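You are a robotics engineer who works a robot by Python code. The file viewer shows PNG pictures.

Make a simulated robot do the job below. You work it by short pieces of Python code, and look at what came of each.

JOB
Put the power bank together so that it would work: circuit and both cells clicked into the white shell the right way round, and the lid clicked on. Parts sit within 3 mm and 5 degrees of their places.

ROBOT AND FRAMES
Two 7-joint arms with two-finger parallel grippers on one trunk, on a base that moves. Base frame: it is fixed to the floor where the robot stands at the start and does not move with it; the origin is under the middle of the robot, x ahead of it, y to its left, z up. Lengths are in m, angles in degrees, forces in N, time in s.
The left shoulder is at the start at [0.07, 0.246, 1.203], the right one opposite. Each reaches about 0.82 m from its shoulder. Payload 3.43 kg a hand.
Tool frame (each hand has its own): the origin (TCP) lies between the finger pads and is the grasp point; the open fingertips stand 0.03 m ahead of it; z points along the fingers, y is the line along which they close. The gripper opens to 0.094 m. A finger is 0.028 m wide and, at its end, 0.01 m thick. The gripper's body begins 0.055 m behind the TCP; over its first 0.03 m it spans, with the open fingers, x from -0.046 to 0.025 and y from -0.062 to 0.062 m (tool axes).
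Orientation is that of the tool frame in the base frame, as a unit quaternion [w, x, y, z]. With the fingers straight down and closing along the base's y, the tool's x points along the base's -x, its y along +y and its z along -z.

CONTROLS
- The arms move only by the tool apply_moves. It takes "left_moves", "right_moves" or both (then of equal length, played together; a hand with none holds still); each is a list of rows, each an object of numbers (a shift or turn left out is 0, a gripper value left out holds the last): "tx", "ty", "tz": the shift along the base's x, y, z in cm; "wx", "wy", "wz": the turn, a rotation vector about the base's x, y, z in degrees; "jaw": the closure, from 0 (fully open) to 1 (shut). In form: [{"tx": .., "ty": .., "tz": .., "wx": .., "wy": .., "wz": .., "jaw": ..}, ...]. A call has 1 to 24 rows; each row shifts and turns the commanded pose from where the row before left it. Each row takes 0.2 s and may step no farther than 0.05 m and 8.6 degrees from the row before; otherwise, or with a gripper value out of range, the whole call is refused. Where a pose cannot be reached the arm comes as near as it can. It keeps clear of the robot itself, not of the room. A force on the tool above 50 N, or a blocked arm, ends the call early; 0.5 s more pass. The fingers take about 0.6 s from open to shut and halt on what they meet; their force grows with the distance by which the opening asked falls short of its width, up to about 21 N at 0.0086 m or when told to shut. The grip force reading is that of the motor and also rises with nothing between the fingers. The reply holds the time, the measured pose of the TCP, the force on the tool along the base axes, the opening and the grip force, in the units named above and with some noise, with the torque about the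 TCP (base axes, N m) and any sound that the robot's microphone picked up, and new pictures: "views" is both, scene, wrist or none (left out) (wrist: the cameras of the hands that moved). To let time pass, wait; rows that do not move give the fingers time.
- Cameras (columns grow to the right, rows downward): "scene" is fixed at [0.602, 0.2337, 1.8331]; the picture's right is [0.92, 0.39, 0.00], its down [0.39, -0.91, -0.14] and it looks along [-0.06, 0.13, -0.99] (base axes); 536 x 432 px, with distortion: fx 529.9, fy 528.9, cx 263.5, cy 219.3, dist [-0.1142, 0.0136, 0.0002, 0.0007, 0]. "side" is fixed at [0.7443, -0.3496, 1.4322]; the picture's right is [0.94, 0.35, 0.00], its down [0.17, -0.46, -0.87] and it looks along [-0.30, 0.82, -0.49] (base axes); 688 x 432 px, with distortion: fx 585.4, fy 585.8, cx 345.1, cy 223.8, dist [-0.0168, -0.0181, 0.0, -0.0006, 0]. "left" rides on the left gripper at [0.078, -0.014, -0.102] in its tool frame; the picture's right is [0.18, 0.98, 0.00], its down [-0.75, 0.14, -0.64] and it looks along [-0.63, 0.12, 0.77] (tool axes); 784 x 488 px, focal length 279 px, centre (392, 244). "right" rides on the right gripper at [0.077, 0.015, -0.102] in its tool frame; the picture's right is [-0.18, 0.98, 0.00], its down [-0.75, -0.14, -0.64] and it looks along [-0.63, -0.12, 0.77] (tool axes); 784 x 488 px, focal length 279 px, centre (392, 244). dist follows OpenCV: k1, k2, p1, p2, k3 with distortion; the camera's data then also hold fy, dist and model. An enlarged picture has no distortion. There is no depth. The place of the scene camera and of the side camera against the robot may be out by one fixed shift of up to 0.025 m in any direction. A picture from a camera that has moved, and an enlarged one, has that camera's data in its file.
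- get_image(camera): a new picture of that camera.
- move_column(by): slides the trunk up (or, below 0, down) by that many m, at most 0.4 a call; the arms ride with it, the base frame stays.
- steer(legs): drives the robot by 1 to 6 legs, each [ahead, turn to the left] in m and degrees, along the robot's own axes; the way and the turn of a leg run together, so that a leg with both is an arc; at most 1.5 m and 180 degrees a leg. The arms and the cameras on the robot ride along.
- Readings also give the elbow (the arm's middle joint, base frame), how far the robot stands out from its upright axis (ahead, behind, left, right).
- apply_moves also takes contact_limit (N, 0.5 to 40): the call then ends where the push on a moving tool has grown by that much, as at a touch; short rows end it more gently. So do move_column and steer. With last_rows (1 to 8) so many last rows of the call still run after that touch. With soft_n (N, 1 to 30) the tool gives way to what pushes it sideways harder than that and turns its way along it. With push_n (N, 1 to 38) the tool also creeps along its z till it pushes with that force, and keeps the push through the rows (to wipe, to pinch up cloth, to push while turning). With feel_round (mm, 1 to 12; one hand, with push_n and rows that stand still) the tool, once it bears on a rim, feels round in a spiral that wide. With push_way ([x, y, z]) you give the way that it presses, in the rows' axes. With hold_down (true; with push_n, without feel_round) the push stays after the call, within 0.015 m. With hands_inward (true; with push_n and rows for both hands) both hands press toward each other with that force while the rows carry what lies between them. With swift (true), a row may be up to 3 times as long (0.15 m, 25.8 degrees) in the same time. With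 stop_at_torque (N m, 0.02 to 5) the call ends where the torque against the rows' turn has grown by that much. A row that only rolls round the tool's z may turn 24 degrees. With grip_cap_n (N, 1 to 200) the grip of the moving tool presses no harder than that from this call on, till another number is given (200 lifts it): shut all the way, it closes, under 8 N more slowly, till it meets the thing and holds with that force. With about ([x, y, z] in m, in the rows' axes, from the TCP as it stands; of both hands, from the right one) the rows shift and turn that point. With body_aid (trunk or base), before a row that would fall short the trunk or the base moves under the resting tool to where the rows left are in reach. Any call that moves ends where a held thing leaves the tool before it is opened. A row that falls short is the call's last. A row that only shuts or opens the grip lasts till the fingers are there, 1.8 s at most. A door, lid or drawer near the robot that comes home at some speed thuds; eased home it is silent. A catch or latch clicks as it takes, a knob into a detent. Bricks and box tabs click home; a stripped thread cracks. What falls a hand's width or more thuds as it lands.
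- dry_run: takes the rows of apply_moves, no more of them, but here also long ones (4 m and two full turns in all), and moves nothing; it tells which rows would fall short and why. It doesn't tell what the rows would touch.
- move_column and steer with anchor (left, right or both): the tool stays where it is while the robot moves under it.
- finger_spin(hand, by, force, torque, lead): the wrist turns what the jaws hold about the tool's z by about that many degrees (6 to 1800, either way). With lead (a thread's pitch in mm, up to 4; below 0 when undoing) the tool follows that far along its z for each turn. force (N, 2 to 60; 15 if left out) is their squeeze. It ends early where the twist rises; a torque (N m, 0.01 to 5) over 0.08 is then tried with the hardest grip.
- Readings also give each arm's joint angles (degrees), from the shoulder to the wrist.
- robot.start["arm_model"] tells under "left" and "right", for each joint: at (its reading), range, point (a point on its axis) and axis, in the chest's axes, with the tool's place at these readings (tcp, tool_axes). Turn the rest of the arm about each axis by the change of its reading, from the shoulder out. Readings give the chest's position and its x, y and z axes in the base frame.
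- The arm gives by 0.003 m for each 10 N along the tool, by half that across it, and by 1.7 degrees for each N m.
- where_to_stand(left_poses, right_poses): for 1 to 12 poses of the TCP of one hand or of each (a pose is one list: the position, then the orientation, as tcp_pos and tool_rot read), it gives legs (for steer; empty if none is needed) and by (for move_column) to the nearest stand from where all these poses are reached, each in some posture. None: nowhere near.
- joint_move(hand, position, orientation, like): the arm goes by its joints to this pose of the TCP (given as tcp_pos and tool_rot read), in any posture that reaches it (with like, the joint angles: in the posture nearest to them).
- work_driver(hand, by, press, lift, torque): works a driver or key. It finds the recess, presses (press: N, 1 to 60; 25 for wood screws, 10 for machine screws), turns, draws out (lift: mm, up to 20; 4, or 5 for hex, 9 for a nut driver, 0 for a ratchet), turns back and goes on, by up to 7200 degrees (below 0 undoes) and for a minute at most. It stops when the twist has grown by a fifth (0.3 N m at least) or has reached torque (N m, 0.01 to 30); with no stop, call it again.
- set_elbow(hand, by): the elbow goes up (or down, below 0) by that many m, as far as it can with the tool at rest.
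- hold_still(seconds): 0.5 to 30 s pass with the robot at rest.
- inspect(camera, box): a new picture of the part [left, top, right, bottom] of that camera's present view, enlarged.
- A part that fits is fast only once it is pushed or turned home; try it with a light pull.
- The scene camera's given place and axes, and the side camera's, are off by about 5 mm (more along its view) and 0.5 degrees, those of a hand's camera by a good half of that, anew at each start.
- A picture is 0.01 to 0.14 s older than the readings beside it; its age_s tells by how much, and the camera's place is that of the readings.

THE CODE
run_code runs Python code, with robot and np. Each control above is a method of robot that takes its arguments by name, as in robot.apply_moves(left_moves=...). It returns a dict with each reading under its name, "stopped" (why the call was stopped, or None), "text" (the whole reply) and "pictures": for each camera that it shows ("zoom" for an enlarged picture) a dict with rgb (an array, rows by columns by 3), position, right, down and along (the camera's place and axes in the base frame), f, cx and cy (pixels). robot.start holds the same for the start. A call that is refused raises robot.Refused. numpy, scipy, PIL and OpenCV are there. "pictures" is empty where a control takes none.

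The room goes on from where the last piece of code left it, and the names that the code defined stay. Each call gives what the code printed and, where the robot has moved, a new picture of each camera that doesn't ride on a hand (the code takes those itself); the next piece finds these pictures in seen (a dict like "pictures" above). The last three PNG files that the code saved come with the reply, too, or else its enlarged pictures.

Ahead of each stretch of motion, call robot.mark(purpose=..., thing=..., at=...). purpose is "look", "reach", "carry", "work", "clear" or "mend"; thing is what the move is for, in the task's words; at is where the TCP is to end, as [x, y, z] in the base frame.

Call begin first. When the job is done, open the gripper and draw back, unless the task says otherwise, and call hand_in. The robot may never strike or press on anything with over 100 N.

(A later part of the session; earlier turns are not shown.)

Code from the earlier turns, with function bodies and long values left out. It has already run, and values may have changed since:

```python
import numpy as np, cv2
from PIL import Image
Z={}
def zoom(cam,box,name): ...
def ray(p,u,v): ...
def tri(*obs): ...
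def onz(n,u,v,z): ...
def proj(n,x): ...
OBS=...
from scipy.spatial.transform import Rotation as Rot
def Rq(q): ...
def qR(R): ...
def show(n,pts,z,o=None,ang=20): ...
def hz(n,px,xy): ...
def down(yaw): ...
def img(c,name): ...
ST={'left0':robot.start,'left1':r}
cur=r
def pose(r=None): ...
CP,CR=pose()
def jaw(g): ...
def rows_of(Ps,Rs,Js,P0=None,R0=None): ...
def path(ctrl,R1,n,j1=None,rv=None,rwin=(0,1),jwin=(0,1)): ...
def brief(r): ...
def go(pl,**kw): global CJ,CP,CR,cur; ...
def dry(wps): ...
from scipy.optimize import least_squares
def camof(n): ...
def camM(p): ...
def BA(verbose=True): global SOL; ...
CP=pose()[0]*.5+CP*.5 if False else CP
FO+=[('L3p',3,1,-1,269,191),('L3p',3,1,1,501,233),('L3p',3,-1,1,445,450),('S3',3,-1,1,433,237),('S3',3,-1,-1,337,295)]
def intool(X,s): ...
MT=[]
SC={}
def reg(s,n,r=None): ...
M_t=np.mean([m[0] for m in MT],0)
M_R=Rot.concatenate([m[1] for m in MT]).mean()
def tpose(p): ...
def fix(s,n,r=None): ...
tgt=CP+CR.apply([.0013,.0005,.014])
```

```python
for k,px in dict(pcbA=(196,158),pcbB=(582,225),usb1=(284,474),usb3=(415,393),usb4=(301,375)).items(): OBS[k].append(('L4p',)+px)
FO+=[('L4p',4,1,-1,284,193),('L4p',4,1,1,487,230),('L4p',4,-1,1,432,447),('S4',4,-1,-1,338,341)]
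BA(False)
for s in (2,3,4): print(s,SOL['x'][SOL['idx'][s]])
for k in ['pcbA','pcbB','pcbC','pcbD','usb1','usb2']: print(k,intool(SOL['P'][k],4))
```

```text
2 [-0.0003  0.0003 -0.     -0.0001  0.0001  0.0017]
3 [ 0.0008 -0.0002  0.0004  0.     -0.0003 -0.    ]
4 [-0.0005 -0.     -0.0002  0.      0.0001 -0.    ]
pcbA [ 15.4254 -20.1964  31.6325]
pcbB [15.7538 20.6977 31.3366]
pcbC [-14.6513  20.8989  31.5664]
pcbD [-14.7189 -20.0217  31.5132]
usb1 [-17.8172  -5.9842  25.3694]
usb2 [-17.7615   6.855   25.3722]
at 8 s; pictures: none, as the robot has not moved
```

```python
go(([CP],[CR],[1.0]))
zoom('left',[320,135,470,235],'L5p');fix(5,'L5p',cur)
Pp=SOL['P'];bay=(Pp['sh_in_BL']+Pp['sh_in_BR']+Pp['bayTL']+Pp['bayTR'])/4
dv=Pp['sh_in_TL']+Pp['sh_in_TR']-Pp['sh_in_BL']-Pp['sh_in_BR'];YAW=np.degrees(np.arctan2(dv[1],dv[0]))-180
print(bay,YAW)
if .008<cur['left_finger_gap']<.015:
    robot.mark(purpose='carry',thing='circuit',at=[float(bay[0]),float(bay[1]),.915])
    pl=path([CP+[0,0,.07],[bay[0],bay[1]-.01,.975],[bay[0],bay[1],.942]],down(YAW),12,rwin=(.12,.9))
    d=robot.dry_run(left_moves=rows_of(*pl))['text'];print(d)
    if d.startswith('every'):
        go(pl)
        zoom('left',[305,110,485,235],'L6p');fix(6,'L6p',cur)
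        zoom('side',[380,250,452,315],'S6')
```

```text
t 8.8 stop None P [0.6126 0.2274 0.9095] yaw,pitch,roll [-32.99  -0.11  -0.03] F [0.5, -0.1, 1.0] T [0.01, 0.0, 0.01] gap 0.0131 grip 21.1 q [145.1, -9.4, 1.6, 132.9, 34.0, -15.4, -52.2]
  | left_mean force: [-0.21, 0.3, -0.31]
  | left joints allow a turn about the tool's z of: [220.0, -40.0]
L5p (488, 784, 3) {'position': array([0.5392, 0.2572, 1.0119]), 'right': array([0.3819, 0.9242, 0.002 ]), 'down': array([ 0.7072, -0.2937,  0.6431]), 'along': array([ 0.595 , -0.2442, -0.7658]), 'f': 1359.9, 'cx': 377.4, 'cy': 531.9, 'age_s': 0.124}
station 5 [0.6132 0.2274 0.9104] [-33.0654  -0.1429   0.0648]
[0.5942 0.4145 0.8931] -69.92501658257814
every row is in reach
t 11.6 stop None P [0.5938 0.4155 0.9421] yaw,pitch,roll [-69.8    0.16  -0.03] F [0.4, -0.5, 0.1] T [0.03, 0.0, -0.01] gap 0.0131 grip 20.6 q [152.8, 15.8, -27.5, 128.6, 5.2, -23.5, -95.0]
  | left joints allow a turn about the tool's z of: [130.0, -310.0]
L6p (488, 784, 3) {'position': array([0.5551, 0.4835, 1.0441]), 'right': array([ 0.86  ,  0.5103, -0.0017]), 'down': array([ 0.3927, -0.6596,  0.6409]), 'along': array([ 0.326 , -0.5519, -0.7676]), 'f': 1088.0, 'cx': 380.3, 'cy': 523.1, 'age_s': 0.097}
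station 6 [0.5959 0.4153 0.9424] [-69.9274   0.1141  -0.002 ]
S6 (433, 688, 3) {'position': array([ 0.7443, -0.3496,  1.4322]), 'right': array([0.9377, 0.3474, 0.    ]), 'down': array([ 0.1687, -0.4554, -0.8742]), 'along': array([-0.3036,  0.8198, -0.4856]), 'f': 3893.8, 'cx': -128.1, 'cy': -174.0, 'age_s': 0.102}
at 12 s; pictures: scene, side, L5p.png, L6p.png, S6.png
```

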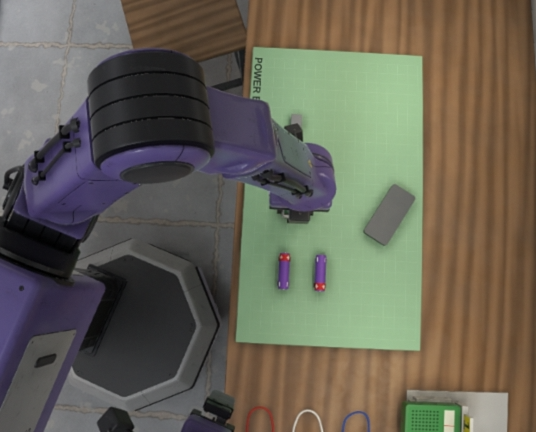

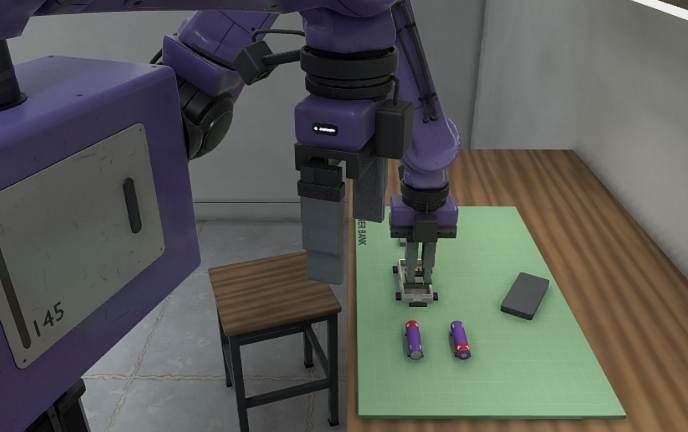

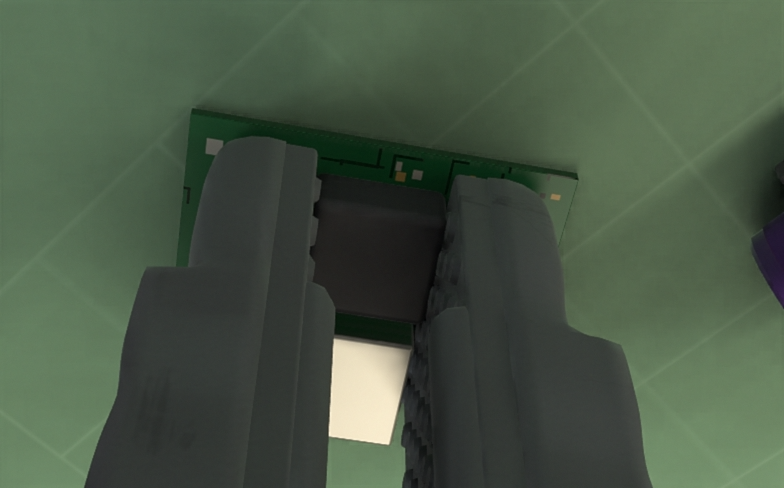

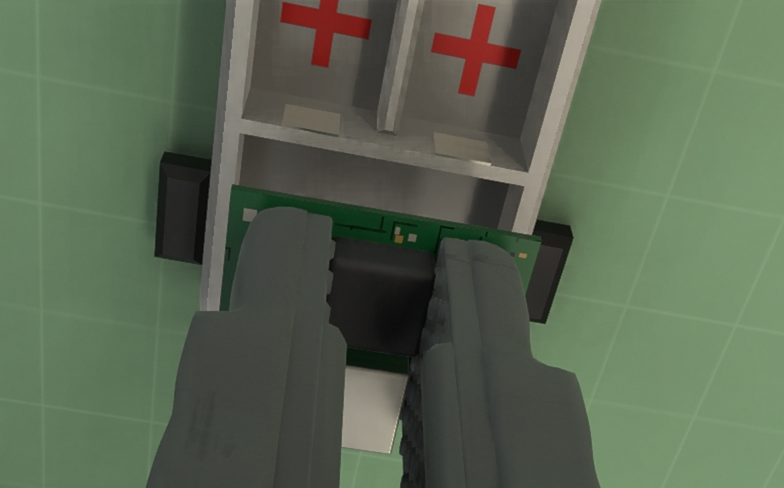

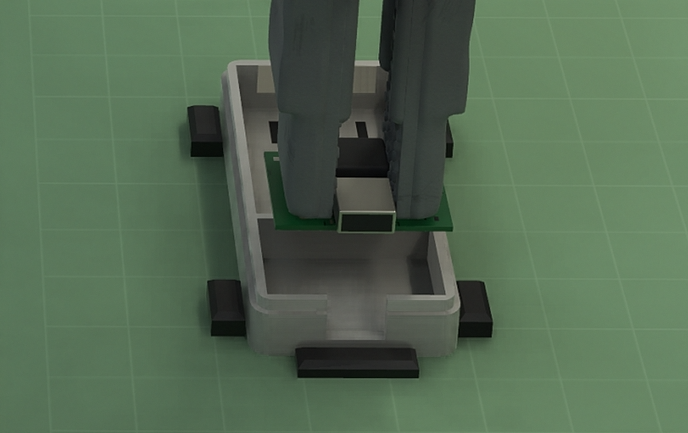

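```python
zoom('left',[330,0,510,125],'L6t')
for k,px in dict(bayTL=(241,133),bayTR=(524,186),plusR=(476,50),plusL=(325,21)).items(): OBS[k].append(('L6p',)+px)
BA(False)
for s in (2,3,4,6): print(s,SOL['x'][SOL['idx'][s]])
C=SOL['cam']
def toolray(n,s,u,v,z):
    o,d=ray(SOL['cam'](n),u,v);a=intool(o,s);b=intool(o+d,s)-a;return a+b*(z-a[2])/b[2]
for k in ['bayTL','bayTR','sh_in_BL','sh_in_BR','nR']: print(k,intool(SOL['P'][k],6),proj(C('S6'),SOL['P'][k]),proj(C('L6p'),SOL['P'][k]))
print('held A',toolray('L6p',6,232,188,31.3),'B',toolray('L6p',6,541,241,31.1),'usb2',toolray('L6p',6,390,453,25.1))
print('side A',toolray('S6',6,264,153,31.3),'D',toolray('S6',6,275,225,31.3),'C',toolray('S6',6,454,226,31.3))
print('triA',intool(tri((C('L6p'),232,188),(C('S6'),264,153))[0],6),'usb2',intool(tri((C('L6p'),390,453),(C('S6'),395,210))[0],6))
```

```text
L6t (488, 784, 3) {'position': array([0.5551, 0.4835, 1.0441]), 'right': array([ 0.86  ,  0.5103, -0.0017]), 'down': array([ 0.3927, -0.6596,  0.6409]), 'along': array([ 0.326 , -0.5519, -0.7676]), 'f': 1088.0, 'cx': 282.7, 'cy': 952.6, 'age_s': 0.097}
2 [-0.0002  0.0004 -0.0001 -0.0001 -0.      0.0013]
3 [ 0.001  -0.0001  0.0003  0.0001 -0.0003 -0.0001]
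4 [-0.0003  0.     -0.0003  0.0001  0.0001 -0.0001]
6 [-0.0005 -0.0003  0.0001 -0.0001  0.0001 -0.    ]
bayTL [ 15.1343 -21.3406  49.8297] [257.0381 218.9192] [239.9189 132.6181]
bayTR [15.1757 20.0184 49.4193] [429.5029 218.6344] [524.2986 185.6259]
sh_in_BL [-15.4678 -21.4456  49.8006] [267.1337 293.7439] [219.7114 320.8828]
sh_in_BR [-15.4262  20.1826  49.9966] [445.6566 295.6104] [474.7322 361.5189]
nR [-15.6446   6.243   49.7104] [386.0364 294.7276] [390.7265 349.9622]
held A [ 15.136  -20.4995  31.3   ] B [15.4693 20.3418 31.1   ] usb2 [-18.0627   6.4641  25.1   ]
side A [ 15.8383 -20.4967  31.3   ] D [-14.0951 -20.4075  31.3   ] C [-13.9814  20.9662  31.3   ]
triA [ 15.3002 -20.5184  30.9459] usb2 [-17.6108   6.4152  24.473 ]
at 12 s; pictures: L6t.png
```

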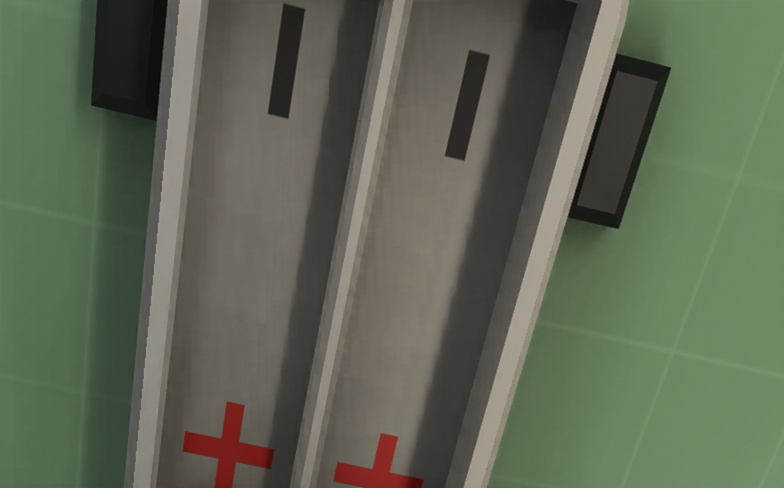

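```python
OBS['minusL'].append(('L6t',286.5,61));OBS['minusR'].append(('L6t',467,105.5))
tgt=CP+CR.apply([-.0005,-.00065,.015])
go(path([[tgt[0],tgt[1],CP[2]-.006],tgt],down(YAW-.3),4),contact_limit=4)
zoom('left',[320,125,470,225],'L7p');fix(7,'L7p',cur)
zoom('side',[385,265,447,312],'S7')
```

```text
t 12.9 stop None P [0.5928 0.4137 0.9259] yaw,pitch,roll [-70.46   0.09   0.07] F [-0.1, -0.7, 0.0] T [-0.01, -0.03, 0.0] gap 0.0131 grip 21.2 q [149.9, 17.3, -26.7, 128.1, 4.0, -20.3, -95.9]
  | left joints allow a turn about the tool's z of: [140.0, -310.0]
L7p (488, 784, 3) {'position': array([0.5533, 0.482 , 1.0273]), 'right': array([0.8636, 0.504 , 0.0008]), 'down': array([ 0.3857, -0.6619,  0.6428]), 'along': array([ 0.3245, -0.5548, -0.766 ]), 'f': 1359.9, 'cx': 377.4, 'cy': 580.7, 'age_s': 0.099}
station 7 [0.594  0.4135 0.9258] [-70.3443  -0.0794  -0.0483]
S7 (433, 688, 3) {'position': array([ 0.7443, -0.3496,  1.4322]), 'right': array([0.9377, 0.3474, 0.    ]), 'down': array([ 0.1687, -0.4554, -0.8742]), 'along': array([-0.3036,  0.8198, -0.4856]), 'f': 5383.4, 'cx': -308.6, 'cy': -378.6, 'age_s': 0.104}
at 13 s; pictures: scene, side, L7p.png, S7.png
```

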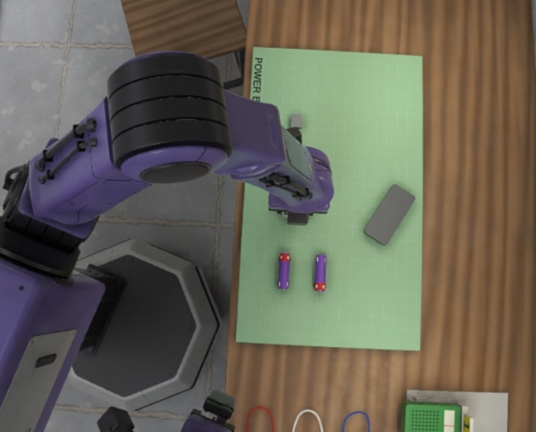

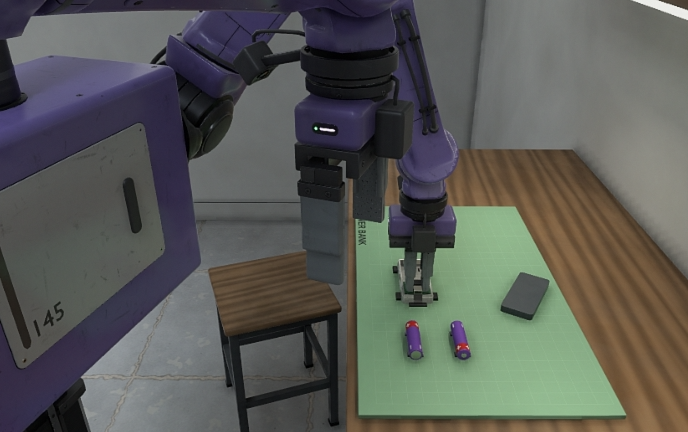

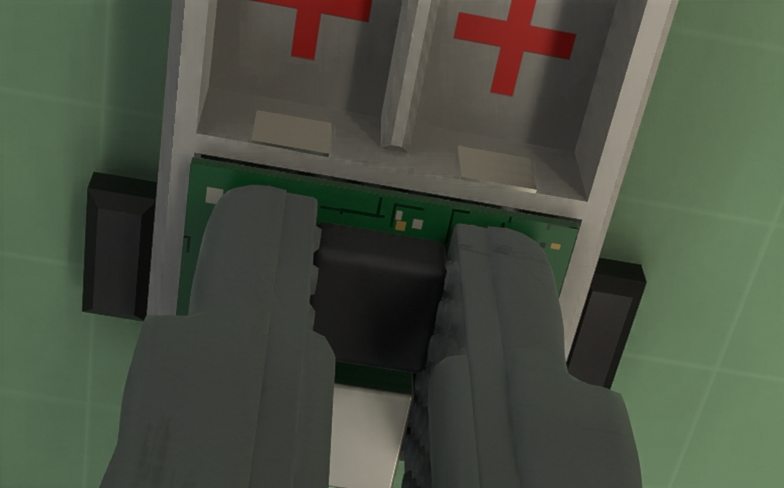

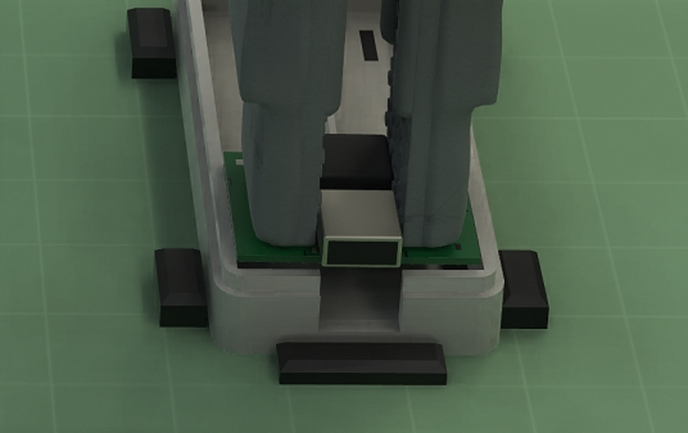

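```python
for k,px in dict(bayTL=(194,153),bayTR=(582,220),plusR=(514.5,36)).items(): OBS[k].append(('L7p',)+px)
BA(False);C=SOL['cam']
for s in (2,3,4,6,7): print(s,SOL['x'][SOL['idx'][s]])
for k in ['bayTL','bayTR','sh_in_BL','sh_in_BR','nR']: print(k,intool(SOL['P'][k],7),proj(C('S7'),SOL['P'][k]),proj(C('L7p'),SOL['P'][k]))
print('held A',toolray('L7p',7,191,162,31.2),'B',toolray('L7p',7,578,228,31.0))
print('side A',toolray('S7',7,223,152,31.2),'D',toolray('S7',7,237,254,31.2),'C',toolray('S7',7,482,257,31.2))
print('triA',intool(tri((C('L7p'),191,162),(C('S7'),223,152))[0],7))
def crop(n,box,s,name='crop'):
    im=Image.fromarray(Z[n]['rgb']).crop(box);im=im.resize((im.width*s,im.height*s),Image.BICUBIC)
    a=np.asarray(im).astype(float)/255;Image.fromarray((a**.65*255).astype(np.uint8)).save(name+'.png')
crop('S7',(210,225,510,305),4);crop('L7p',(170,135,610,255),3,'crop2')
```

```text
2 [-0.0002  0.0003 -0.0001 -0.0003 -0.      0.0015]
3 [ 0.0009 -0.0003  0.0004  0.     -0.0003 -0.    ]
4 [-0.0003 -0.0001 -0.0002  0.      0.0001 -0.0001]
6 [-0.0008 -0.0005  0.0003 -0.0001  0.0002  0.0001]
7 [ 0.0003  0.0006 -0.0001  0.0002 -0.0002 -0.0002]
bayTL [ 15.4371 -20.5129  32.8258] [223.8732 164.6095] [193.8545 152.7735]
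bayTR [15.811  20.8174 32.5754] [462.3142 164.2103] [582.0522 219.809 ]
sh_in_BL [-15.1331 -20.37    32.8789] [237.8162 268.1136] [169.5602 399.8037]
sh_in_BR [-14.7596  21.2338  33.2249] [484.6766 270.6524] [514.063  449.6876]
nR [-15.0925   7.3044  32.8835] [402.234  269.4289] [400.7234 435.8039]
held A [ 15.1343 -20.6038  31.2   ] B [15.5392 20.2688 31.    ]
side A [ 16.987  -20.5345  31.2   ] D [-13.3517 -20.3647  31.2   ] C [-13.6015  20.8602  31.2   ]
triA [ 15.5727 -20.6127  30.2409]
at 13 s; pictures: crop.png, crop2.png
```

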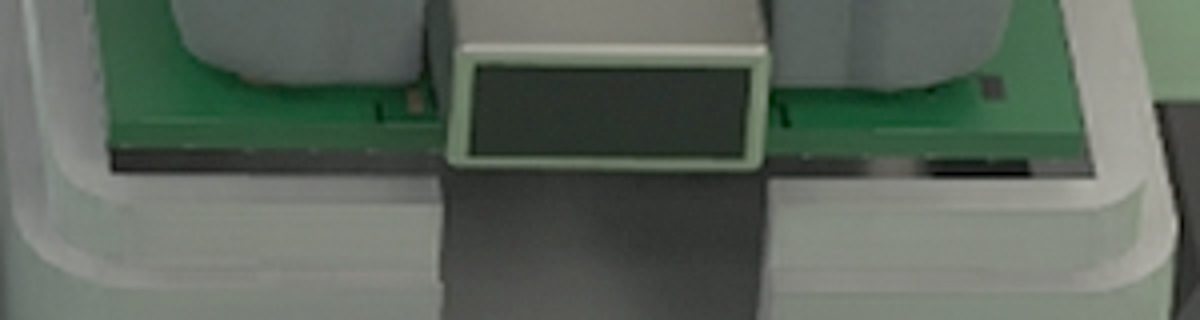

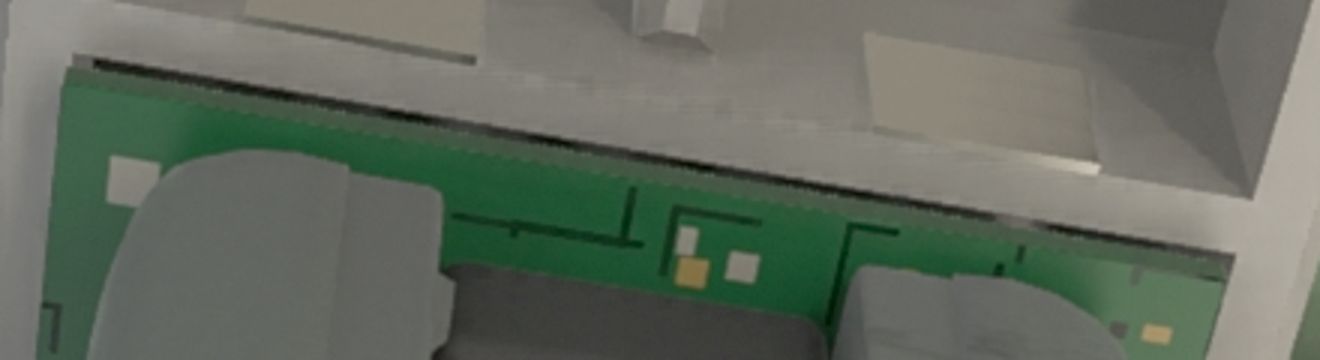

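```python
tgt=CP+CR.apply([0,.0003,.0125])
go(path([[tgt[0],tgt[1],CP[2]-.0005],[tgt[0],tgt[1],CP[2]-.004],tgt],CR,8),contact_limit=5)
zoom('left',[320,125,470,225],'L8p');fix(8,'L8p',cur)
zoom('side',[385,265,447,312],'S8')
```

```text
t 14.6 stop stopped in row 6 (left hand): the force on the tool changed by as much as was asked; the commanded pose now lies on the row's line, as far along as the tool got P [0.5933 0.4128 0.9243] yaw,pitch,roll [-70.37   0.    -0.  ] F [0.6, -0.3, -0.3] T [0.02, 0.0, 0.01] gap 0.0131 grip 20.8 q [149.6, 17.4, -26.4, 128.0, 3.9, -20.1, -95.8]
  | left joints allow a turn about the tool's z of: [140.0, -310.0]
  | stopped in row 6 (left hand): the force on the tool changed by as much as was asked; the commanded pose now lies on the row's line, as far along as the tool got
L8p (488, 784, 3) {'position': array([0.5534, 0.4815, 1.0251]), 'right': array([ 0.8627,  0.5057, -0.0006]), 'down': array([ 0.388 , -0.6613,  0.6419]), 'along': array([ 0.3242, -0.5541, -0.7668]), 'f': 1359.9, 'cx': 377.4, 'cy': 580.7, 'age_s': 0.103}
station 8 [0.594  0.4131 0.9235] [-70.2371   0.0215  -0.0345]
S8 (433, 688, 3) {'position': array([ 0.7443, -0.3496,  1.4322]), 'right': array([0.9377, 0.3474, 0.    ]), 'down': array([ 0.1687, -0.4554, -0.8742]), 'along': array([-0.3036,  0.8198, -0.4856]), 'f': 5383.4, 'cx': -308.6, 'cy': -378.6, 'age_s': 0.108}
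at 15 s; pictures: scene, side, L8p.png, S8.png
```

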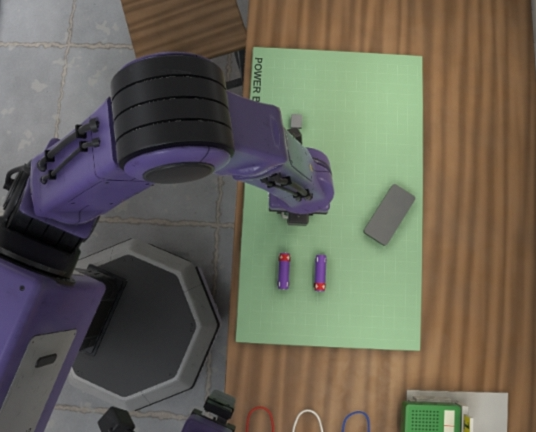

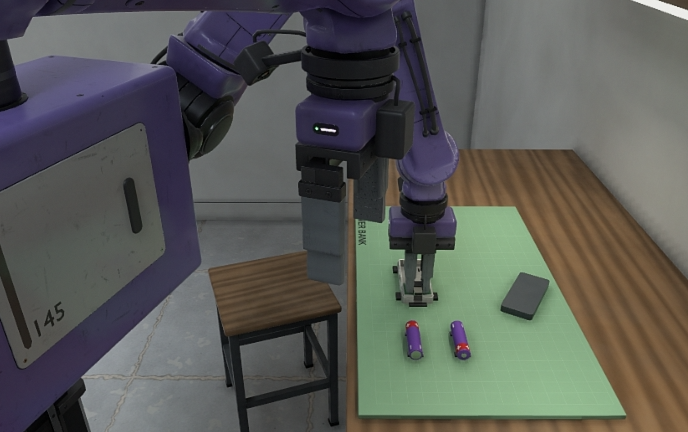

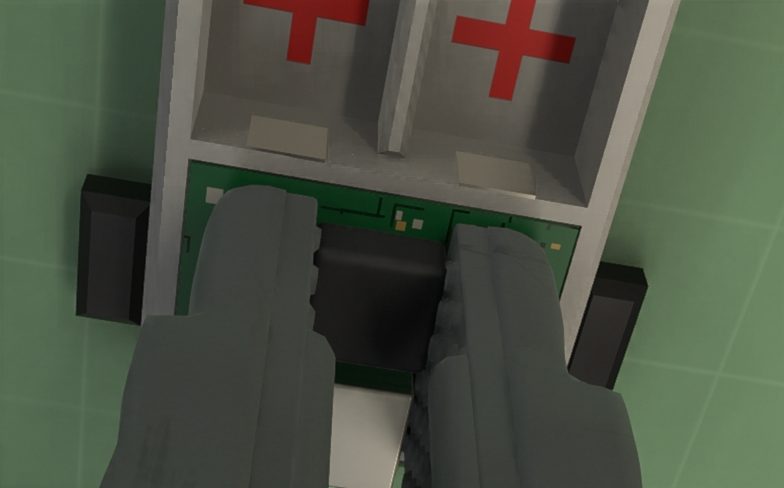

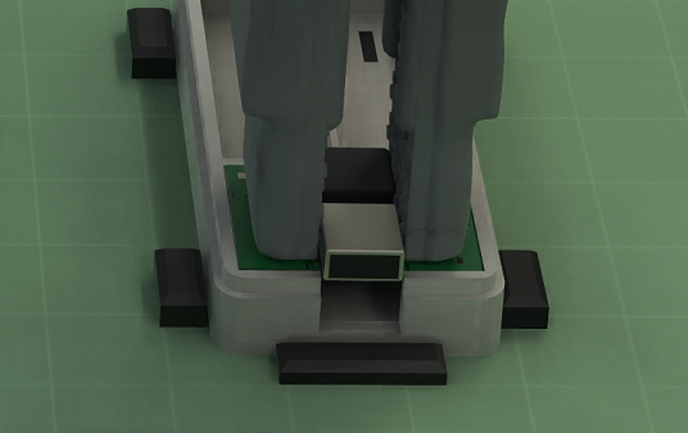

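```python
zoom('side',[405,285,429,303],'S8b')
crop('S8',(210,225,510,325),4);crop('L8p',(170,135,610,255),3,'crop2')
```

```text
S8b (433, 688, 3) {'position': array([ 0.7443, -0.3496,  1.4322]), 'right': array([0.9377, 0.3474, 0.    ]), 'down': array([ 0.1687, -0.4554, -0.8742]), 'along': array([-0.3036,  0.8198, -0.4856]), 'f': 8898.5, 'cx': -749.9, 'cy': -850.5, 'age_s': 0.108}
at 15 s; pictures: S8b.png, crop.png, crop2.png
```

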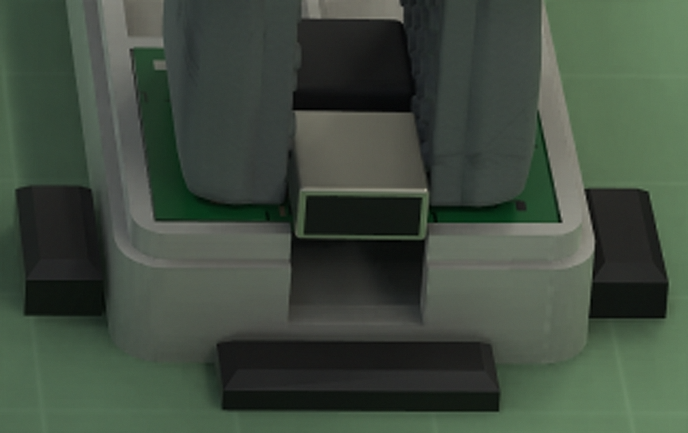

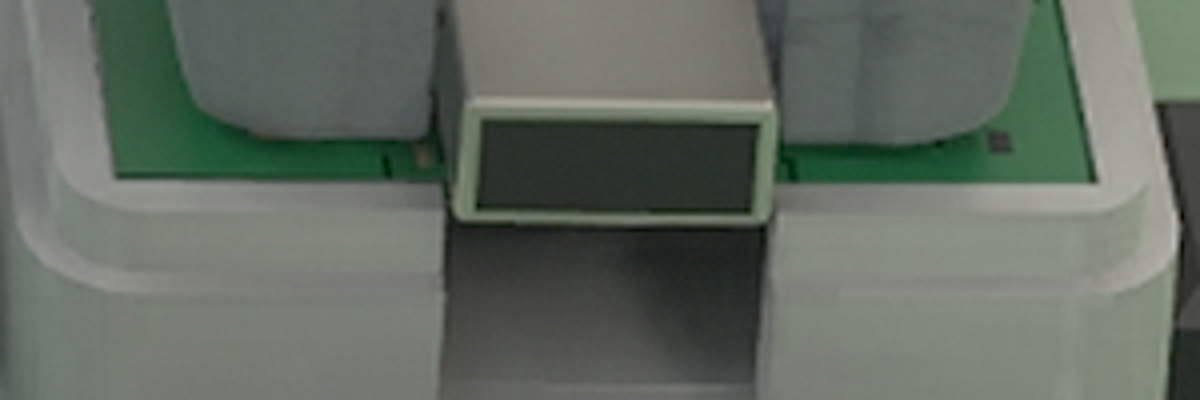

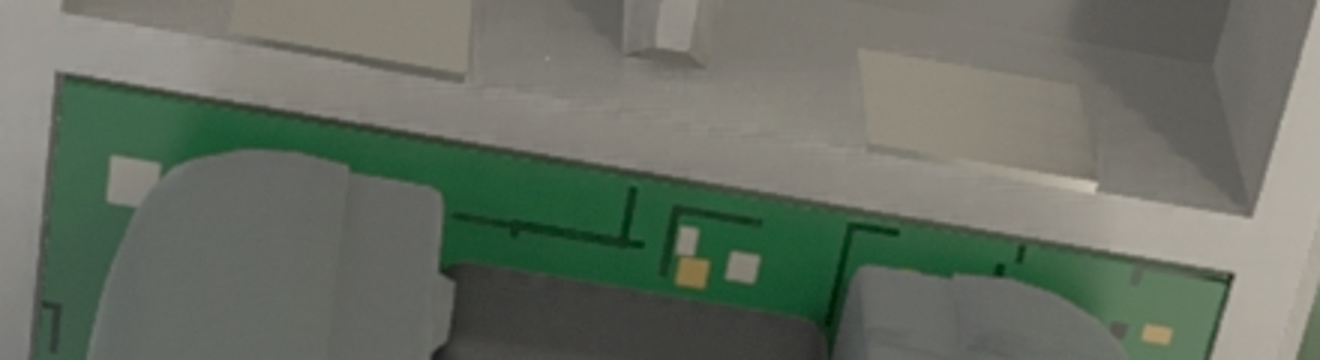

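```python
tgt=CP+CR.apply([0.0002,-.0001,.0105])
go(path([tgt],CR,7),contact_limit=7)
zoom('left',[320,125,470,225],'L9p');fix(9,'L9p',cur)
zoom('side',[385,265,447,312],'S9')
```

```text
t 16.3 stop None P [0.5932 0.4127 0.9141] yaw,pitch,roll [-70.37   0.    -0.  ] F [-0.1, 0.1, 1.4] T [0.03, 0.01, -0.01] gap 0.0131 grip 20.7 q [147.7, 18.3, -25.8, 127.4, 3.4, -18.4, -96.1]
  | left joints allow a turn about the tool's z of: [140.0, -320.0]
L9p (488, 784, 3) {'position': array([0.5538, 0.4808, 1.017 ]), 'right': array([ 0.8643,  0.503 , -0.0004]), 'down': array([ 0.3858, -0.6625,  0.642 ]), 'along': array([ 0.3226, -0.555 , -0.7667]), 'f': 1359.9, 'cx': 377.4, 'cy': 580.7, 'age_s': 0.106}
station 9 [0.5942 0.4122 0.9154] [-70.4158   0.0093  -0.0327]
S9 (433, 688, 3) {'position': array([ 0.7443, -0.3496,  1.4322]), 'right': array([0.9377, 0.3474, 0.    ]), 'down': array([ 0.1687, -0.4554, -0.8742]), 'along': array([-0.3036,  0.8198, -0.4856]), 'f': 5383.4, 'cx': -308.6, 'cy': -378.6, 'age_s': 0.111}
at 16 s; pictures: scene, side, L9p.png, S9.png
```

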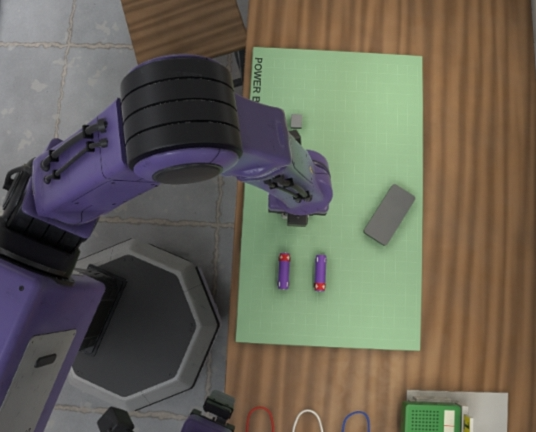

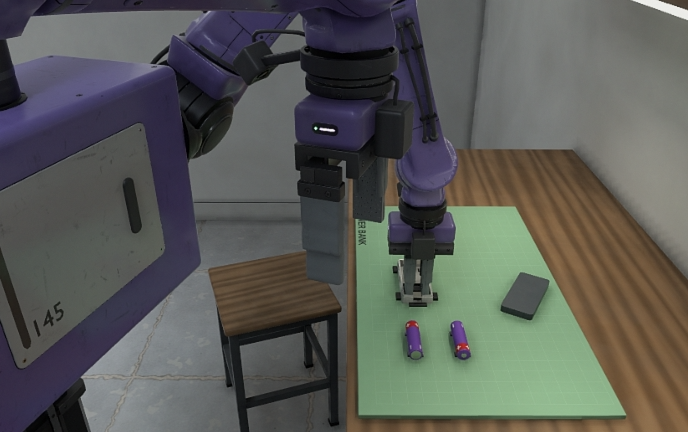

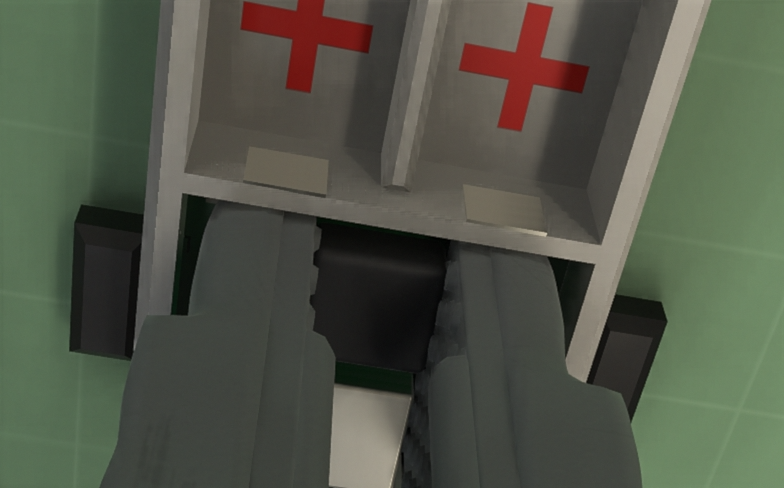

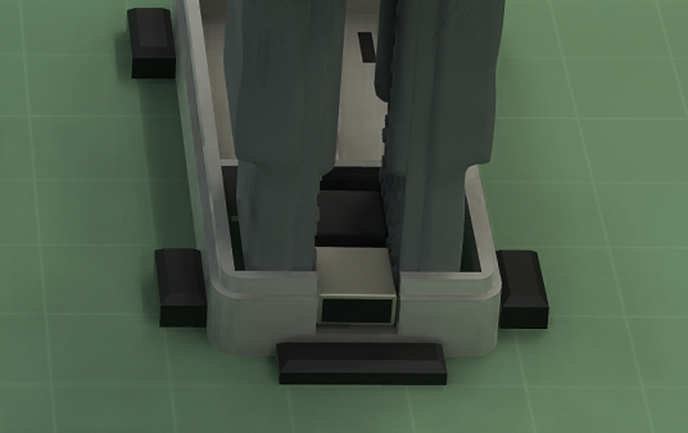

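```python
robot.mark(purpose='work',thing='circuit',at=[.5932,.4127,.912])
def push(n,k=4,**kw):
    global cur,CP
    cur=robot.apply_moves(left_moves=[{'tz':0}]*k,push_n=n,**kw);CP=pose()[0];brief(cur)
push(15)
zoom('left',[320,125,470,225],'L10p');fix(10,'L10p',cur)
zoom('side',[385,265,447,312],'S10')
```

```text
t 17.3 stop None P [0.5933 0.4135 0.9131] yaw,pitch,roll [-70.3   -0.29   0.22] F [-0.7, 2.0, 14.8] T [-0.02, -0.04, 0.07] gap 0.0131 grip 21.2 q [147.3, 18.6, -25.8, 127.2, 3.2, -18.0, -96.1]
  | left_mean force: [-0.26, 1.29, 9.44]
  | left joints allow a turn about the tool's z of: [140.0, -320.0]
  | heard: snap
L10p (488, 784, 3) {'position': array([0.5538, 0.4807, 1.0151]), 'right': array([0.8639, 0.5037, 0.0051]), 'down': array([ 0.3836, -0.6644,  0.6414]), 'along': array([ 0.3265, -0.5521, -0.7672]), 'f': 1359.9, 'cx': 377.4, 'cy': 580.7, 'age_s': 0.108}
station 10 [0.5947 0.4125 0.9135] [-70.3664  -0.2417   0.1646]
S10 (433, 688, 3) {'position': array([ 0.7443, -0.3496,  1.4322]), 'right': array([0.9377, 0.3474, 0.    ]), 'down': array([ 0.1687, -0.4554, -0.8742]), 'along': array([-0.3036,  0.8198, -0.4856]), 'f': 5383.4, 'cx': -308.6, 'cy': -378.6, 'age_s': 0.113}
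at 17 s; pictures: scene, side, L10p.png, S10.png
```

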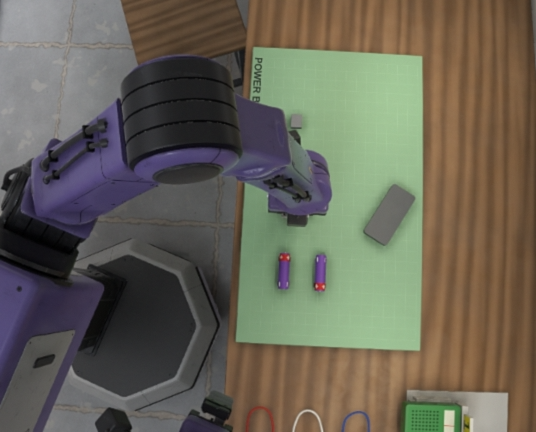

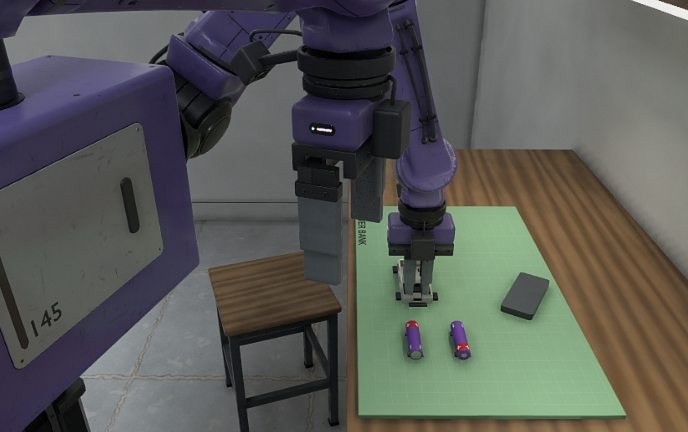

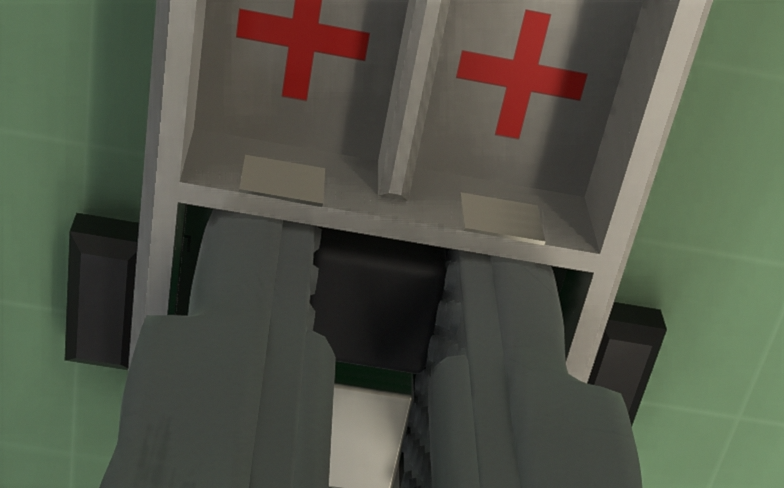

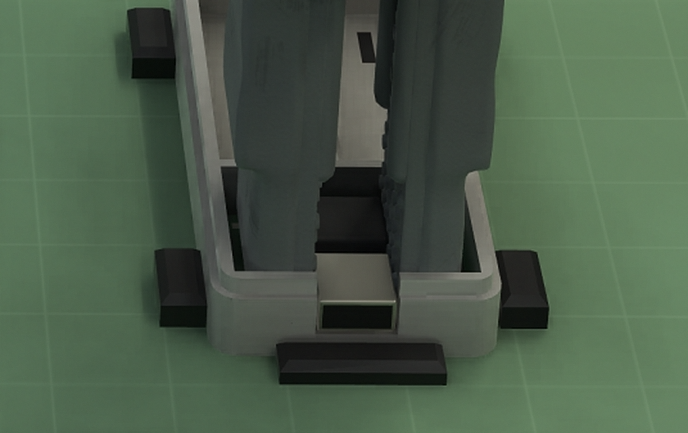

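```python
U=np.array([np.cos(np.radians(20)),np.sin(np.radians(20)),0]);V=np.array([-U[1],U[0],0]);UP=np.array([0,0,1.])
Pp=SOL['P'];c1=(Pp['c1pL']+Pp['c1pR']+Pp['c1mL']+Pp['c1mR'])/4;print(c1)
dv=Pp['c1pL']+Pp['c1pR']-Pp['c1mL']-Pp['c1mR'];print(np.degrees(np.arctan2(dv[1],dv[0])))
Ct=SOL['cam']('parts_top')
for px in [(242,62),(234,236),(416,70),(409,245)]: print(onz(Ct,*px,.8871))
dry([(.593,.413,.95,-70),(.619,.301,.95,-160),(.619,.301,.921,-160),(.619,.301,.96,-160),(.587,.464,.96,20),(.587,.464,.922,20),(.587,.464,.96,20),(.68,.322,.95,20),(.68,.322,.92,20),(.68,.322,.96,20),(.567,.457,.96,20),(.567,.457,.92,20),(.567,.457,.96,20),(.76,.47,.96,80),(.76,.47,.91,80),(.76,.47,.96,80),(.582,.447,.96,110),(.582,.447,.92,110)])
dry([(.593,.413,.95,-70),(.68,.322,.95,20),(.68,.322,.92,20),(.68,.322,.96,20),(.587,.464,.96,20),(.587,.464,.922,20),(.587,.464,.96,20),(.619,.301,.95,20),(.619,.301,.921,20),(.619,.301,.96,20),(.567,.457,.96,-160),(.567,.457,.92,-160),(.567,.457,.96,-160),(.76,.47,.96,-100),(.76,.47,.91,-100),(.76,.47,.96,-100),(.582,.447,.96,-70),(.582,.447,.92,-70)])
```

```text
[0.6193 0.3007 0.8937]
110.06629133396594
[0.6085 0.3311 0.8871]
[0.6307 0.2703 0.8871]
[0.6696 0.3538 0.8871]
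[0.6917 0.2926 0.8871]
every row is in reach
every row is in reach
at 17 s; pictures: scene, side
```

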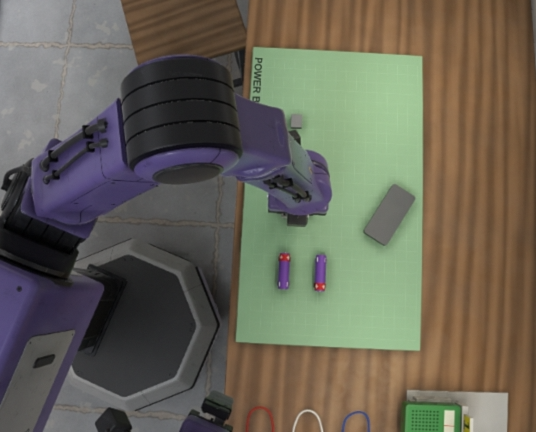

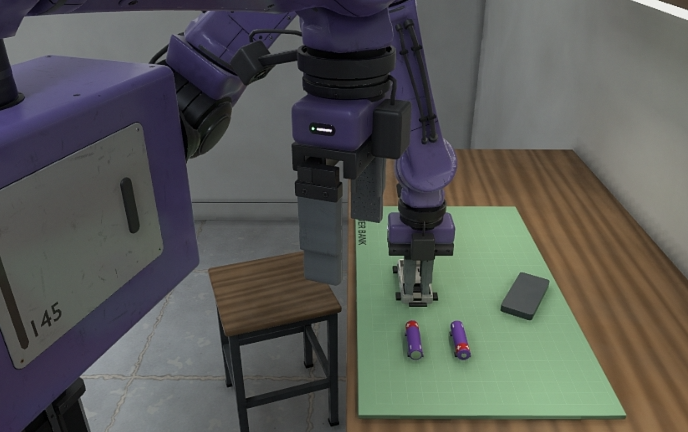

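```python
robot.mark(purpose='clear',thing='circuit',at=[.593,.413,.94])
j=jaw(.017)
go(([CP+UP*h for h in (.001,.003,.008,.018,.03)],[CR]*5,[j]*5))
zoom('left',[320,110,470,225],'L11p');fix(11,'L11p',cur)
print(CP)
if cur['left_finger_gap']>.015 and not cur['stopped']:
    CP=pose()[0]
    robot.mark(purpose='reach',thing='cell',at=[.6196,.3007,.9213])
    pl=path([CP+[0,0,.035],[.6196,.3007,.975],[.6196,.3007,.938]],down(-160),13,jaw(.078),jwin=(.1,.8))
    d=robot.dry_run(left_moves=rows_of(*pl))['text'];print(d)
    if d.startswith('every'):
        go(pl)
        zoom('left',[280,100,510,240],'L12p');fix(12,'L12p',cur)
        zoom('side',[375,300,455,370],'S12')
```

```text
t 18.9 stop None P [0.5944 0.4139 0.9387] yaw,pitch,roll [-70.3    0.16  -0.03] F [0.2, 0.3, -0.5] T [-0.01, -0.01, -0.02] gap 0.017 grip 0.1 q [152.5, 16.2, -27.2, 128.8, 3.9, -22.8, -94.4]
  | left joints allow a turn about the tool's z of: [130.0, -310.0]
L11p (488, 784, 3) {'position': array([0.5541, 0.4816, 1.0404]), 'right': array([ 0.8631,  0.505 , -0.0015]), 'down': array([ 0.3887, -0.6624,  0.6404]), 'along': array([ 0.3225, -0.5533, -0.7681]), 'f': 1182.6, 'cx': 379.3, 'cy': 568.6, 'age_s': 0.094}
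station 11 [0.5945 0.4133 0.9387] [-70.2788   0.1227   0.0394]
[0.5933 0.4135 0.9431]
every row is in reach
t 21.9 stop None P [0.6196 0.3006 0.9372] yaw,pitch,roll [-160.3     0.11   -0.02] F [1.1, 0.7, 0.8] T [-0.01, -0.02, 0.03] gap 0.0781 grip 0.0 q [151.1, 16.7, -5.1, 131.9, -29.7, -24.1, -133.3]
  | left joints allow a turn about the tool's z of: [80.0, -210.0]
L12p (488, 784, 3) {'position': array([0.6881, 0.3395, 1.0391]), 'right': array([ 0.5028, -0.8644, -0.0008]), 'down': array([-0.6608, -0.3848,  0.6445]), 'along': array([-0.5573, -0.3236, -0.7646]), 'f': 949.9, 'cx': 381.8, 'cy': 496.2, 'age_s': 0.1}
station 12 [0.6192 0.2989 0.9378] [-160.4277    0.2011   -0.0682]
S12 (433, 688, 3) {'position': array([ 0.7443, -0.3496,  1.4322]), 'right': array([0.9377, 0.3474, 0.    ]), 'down': array([ 0.1687, -0.4554, -0.8742]), 'along': array([-0.3036,  0.8198, -0.4856]), 'f': 3610.3, 'cx': -88.0, 'cy': -470.0, 'age_s': 0.105}
at 22 s; pictures: scene, side, L11p.png, L12p.png, S12.png
```

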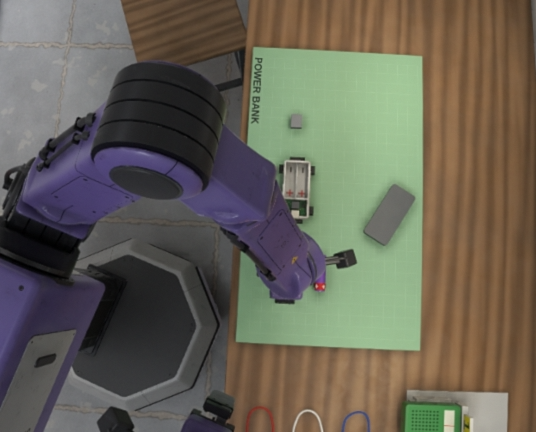

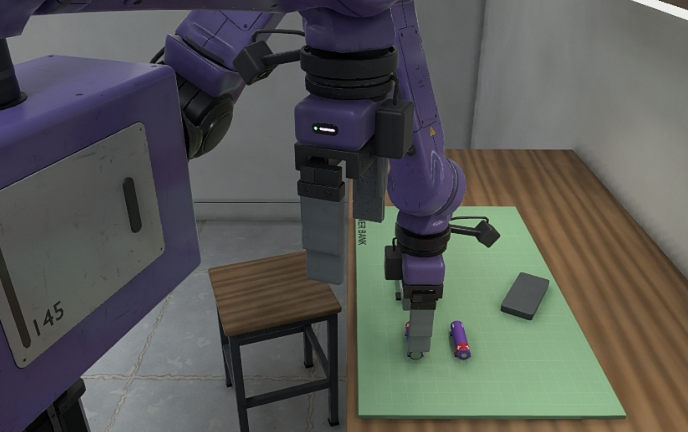

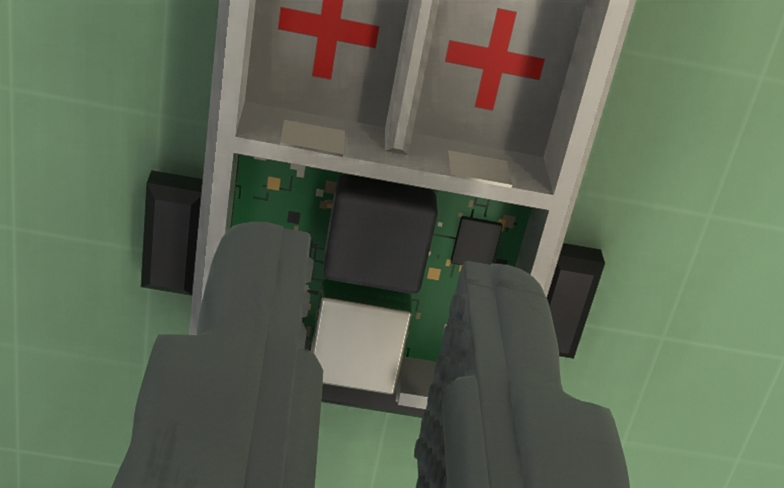

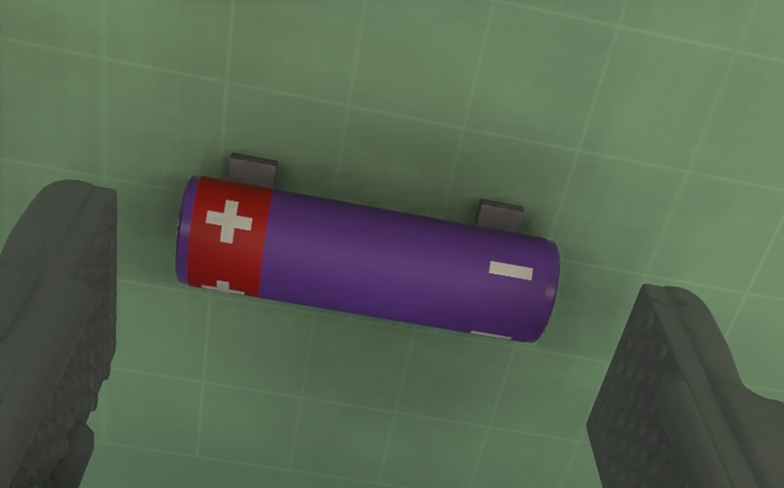

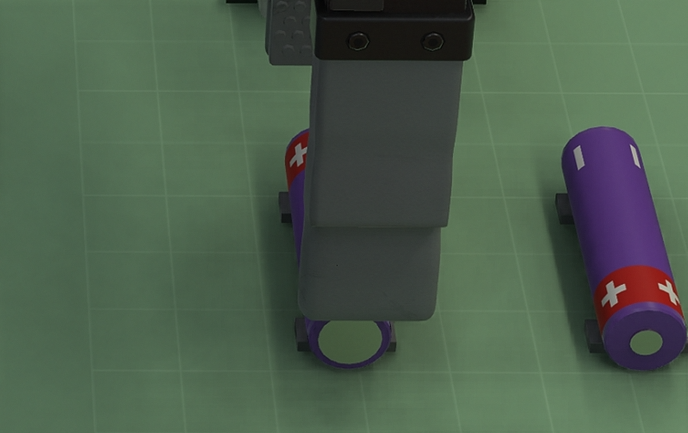

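```python
OBS['c1pR'].append(('L12p',229,221.5));OBS['c1mR'].append(('L12p',511,270.5))
FO+=[('L12p',12,1,-1,117,189),('L12p',12,1,1,642,284),('L12p',12,-1,1,587,426)]
BA(False);C=SOL['cam']
print(SOL['x'][SOL['idx']['left']],SOL['x'][SOL['idx'][12]],SOL['x'][SOL['idx']['fing']])
for k in ['c1pL','c1pR','c1mL','c1mR']: print(k,SOL['P'][k],intool(SOL['P'][k],12),proj(C('L12p'),SOL['P'][k]))
def tcam(n):
    "hand camera in the tool frame (mm), with the fitted mount"
    e=SOL['x'][SOL['idx']['left']];M=M_R.as_matrix();o=(M_t+M@e[:3])*1e3;M=M@Rot.from_rotvec(e[3:]).as_matrix()
    return dict(Z[n],position=o,right=M[:,0],down=M[:,1],along=M[:,2])
def cyl(n,pts,r=9.2):
    R_=[ray(tcam(n),*p) for p in pts]
    def f(x):
        a=np.array([x[2],1,x[3]]);c=np.array([x[0],0,x[1]])
        return [abs((c-o)@np.cross(d,a))/np.linalg.norm(np.cross(d,a))-r for o,d in R_]
    s=least_squares(f,[0,45,0,0]);return s.x[:2],np.degrees(s.x[2:])
for rr in (9,9.2,9.3): print(rr,cyl('L12p',[(200,176),(548,237),(188,286),(530,342)],rr))
for px in [(179,215),(559,275)]: print(onz(tcam('L12p'),*px,49))
```

```text
[ 0.0024  0.0033  0.0014 -0.0076 -0.002  -0.0015] [ 0.0007  0.0006 -0.0002  0.0003 -0.0001  0.0002] [0.014  0.0008 0.03  ]
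c1pL [0.6051 0.3208 0.8935] [ -6.6861 -24.9177  44.1349] [222.4921 288.3662]
c1pR [0.6169 0.3249 0.8941] [  5.8388 -24.8959  43.465 ] [228.057 221.766]
c1mL [0.6211 0.2761 0.8934] [-6.5837 22.4769 44.2256] [491.176  332.4551]
c1mR [0.6332 0.2804 0.8943] [ 6.3004 22.5277 43.2841] [511.7397 269.3773]
9 (array([ 1.4292, 47.1025]), array([ 0.6718, -0.8663]))
9.2 (array([-0.2129, 50.4347]), array([ 0.6718, -0.8663]))
9.3 (array([-1.034 , 52.1008]), array([ 0.6718, -0.8663]))
[  2.8925 -33.5425  49.    ]
[ 4.1041 32.3038 49.    ]
at 22 s; pictures: none, as the robot has not moved
```

```python
CR=down(-160.4)
tgt=CP+CR.apply([-.0002,-.0006,.0162])
go(path([[tgt[0],tgt[1],CP[2]-.006],tgt],down(-160),4,jaw(.072)),contact_limit=4)
zoom('left',[280,120,510,260],'L13p');fix(13,'L13p',cur)
zoom('side',[375,300,455,370],'S13')
```

```text
t 23.2 stop None P [0.6209 0.3015 0.9208] yaw,pitch,roll [-159.85    0.23   -0.04] F [-0.8, -1.0, 0.1] T [0.01, -0.02, -0.02] gap 0.0719 grip 0.0 q [147.7, 16.0, -5.2, 131.2, -31.1, -20.7, -133.0]
  | left joints allow a turn about the tool's z of: [80.0, -230.0]
L13p (488, 784, 3) {'position': array([0.6862, 0.3402, 1.0231]), 'right': array([ 0.5108, -0.8596,  0.001 ]), 'down': array([-0.658 , -0.3903,  0.644 ]), 'along': array([-0.5532, -0.3297, -0.765 ]), 'f': 949.9, 'cx': 381.8, 'cy': 428.1, 'age_s': 0.113}
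station 13 [0.6179 0.2989 0.9217] [-159.8902    0.1201   -0.1371]
S13 (433, 688, 3) {'position': array([ 0.7443, -0.3496,  1.4322]), 'right': array([0.9377, 0.3474, 0.    ]), 'down': array([ 0.1687, -0.4554, -0.8742]), 'along': array([-0.3036,  0.8198, -0.4856]), 'f': 3610.3, 'cx': -88.0, 'cy': -470.0, 'age_s': 0.118}
at 23 s; pictures: scene, side, L13p.png, S13.png
```

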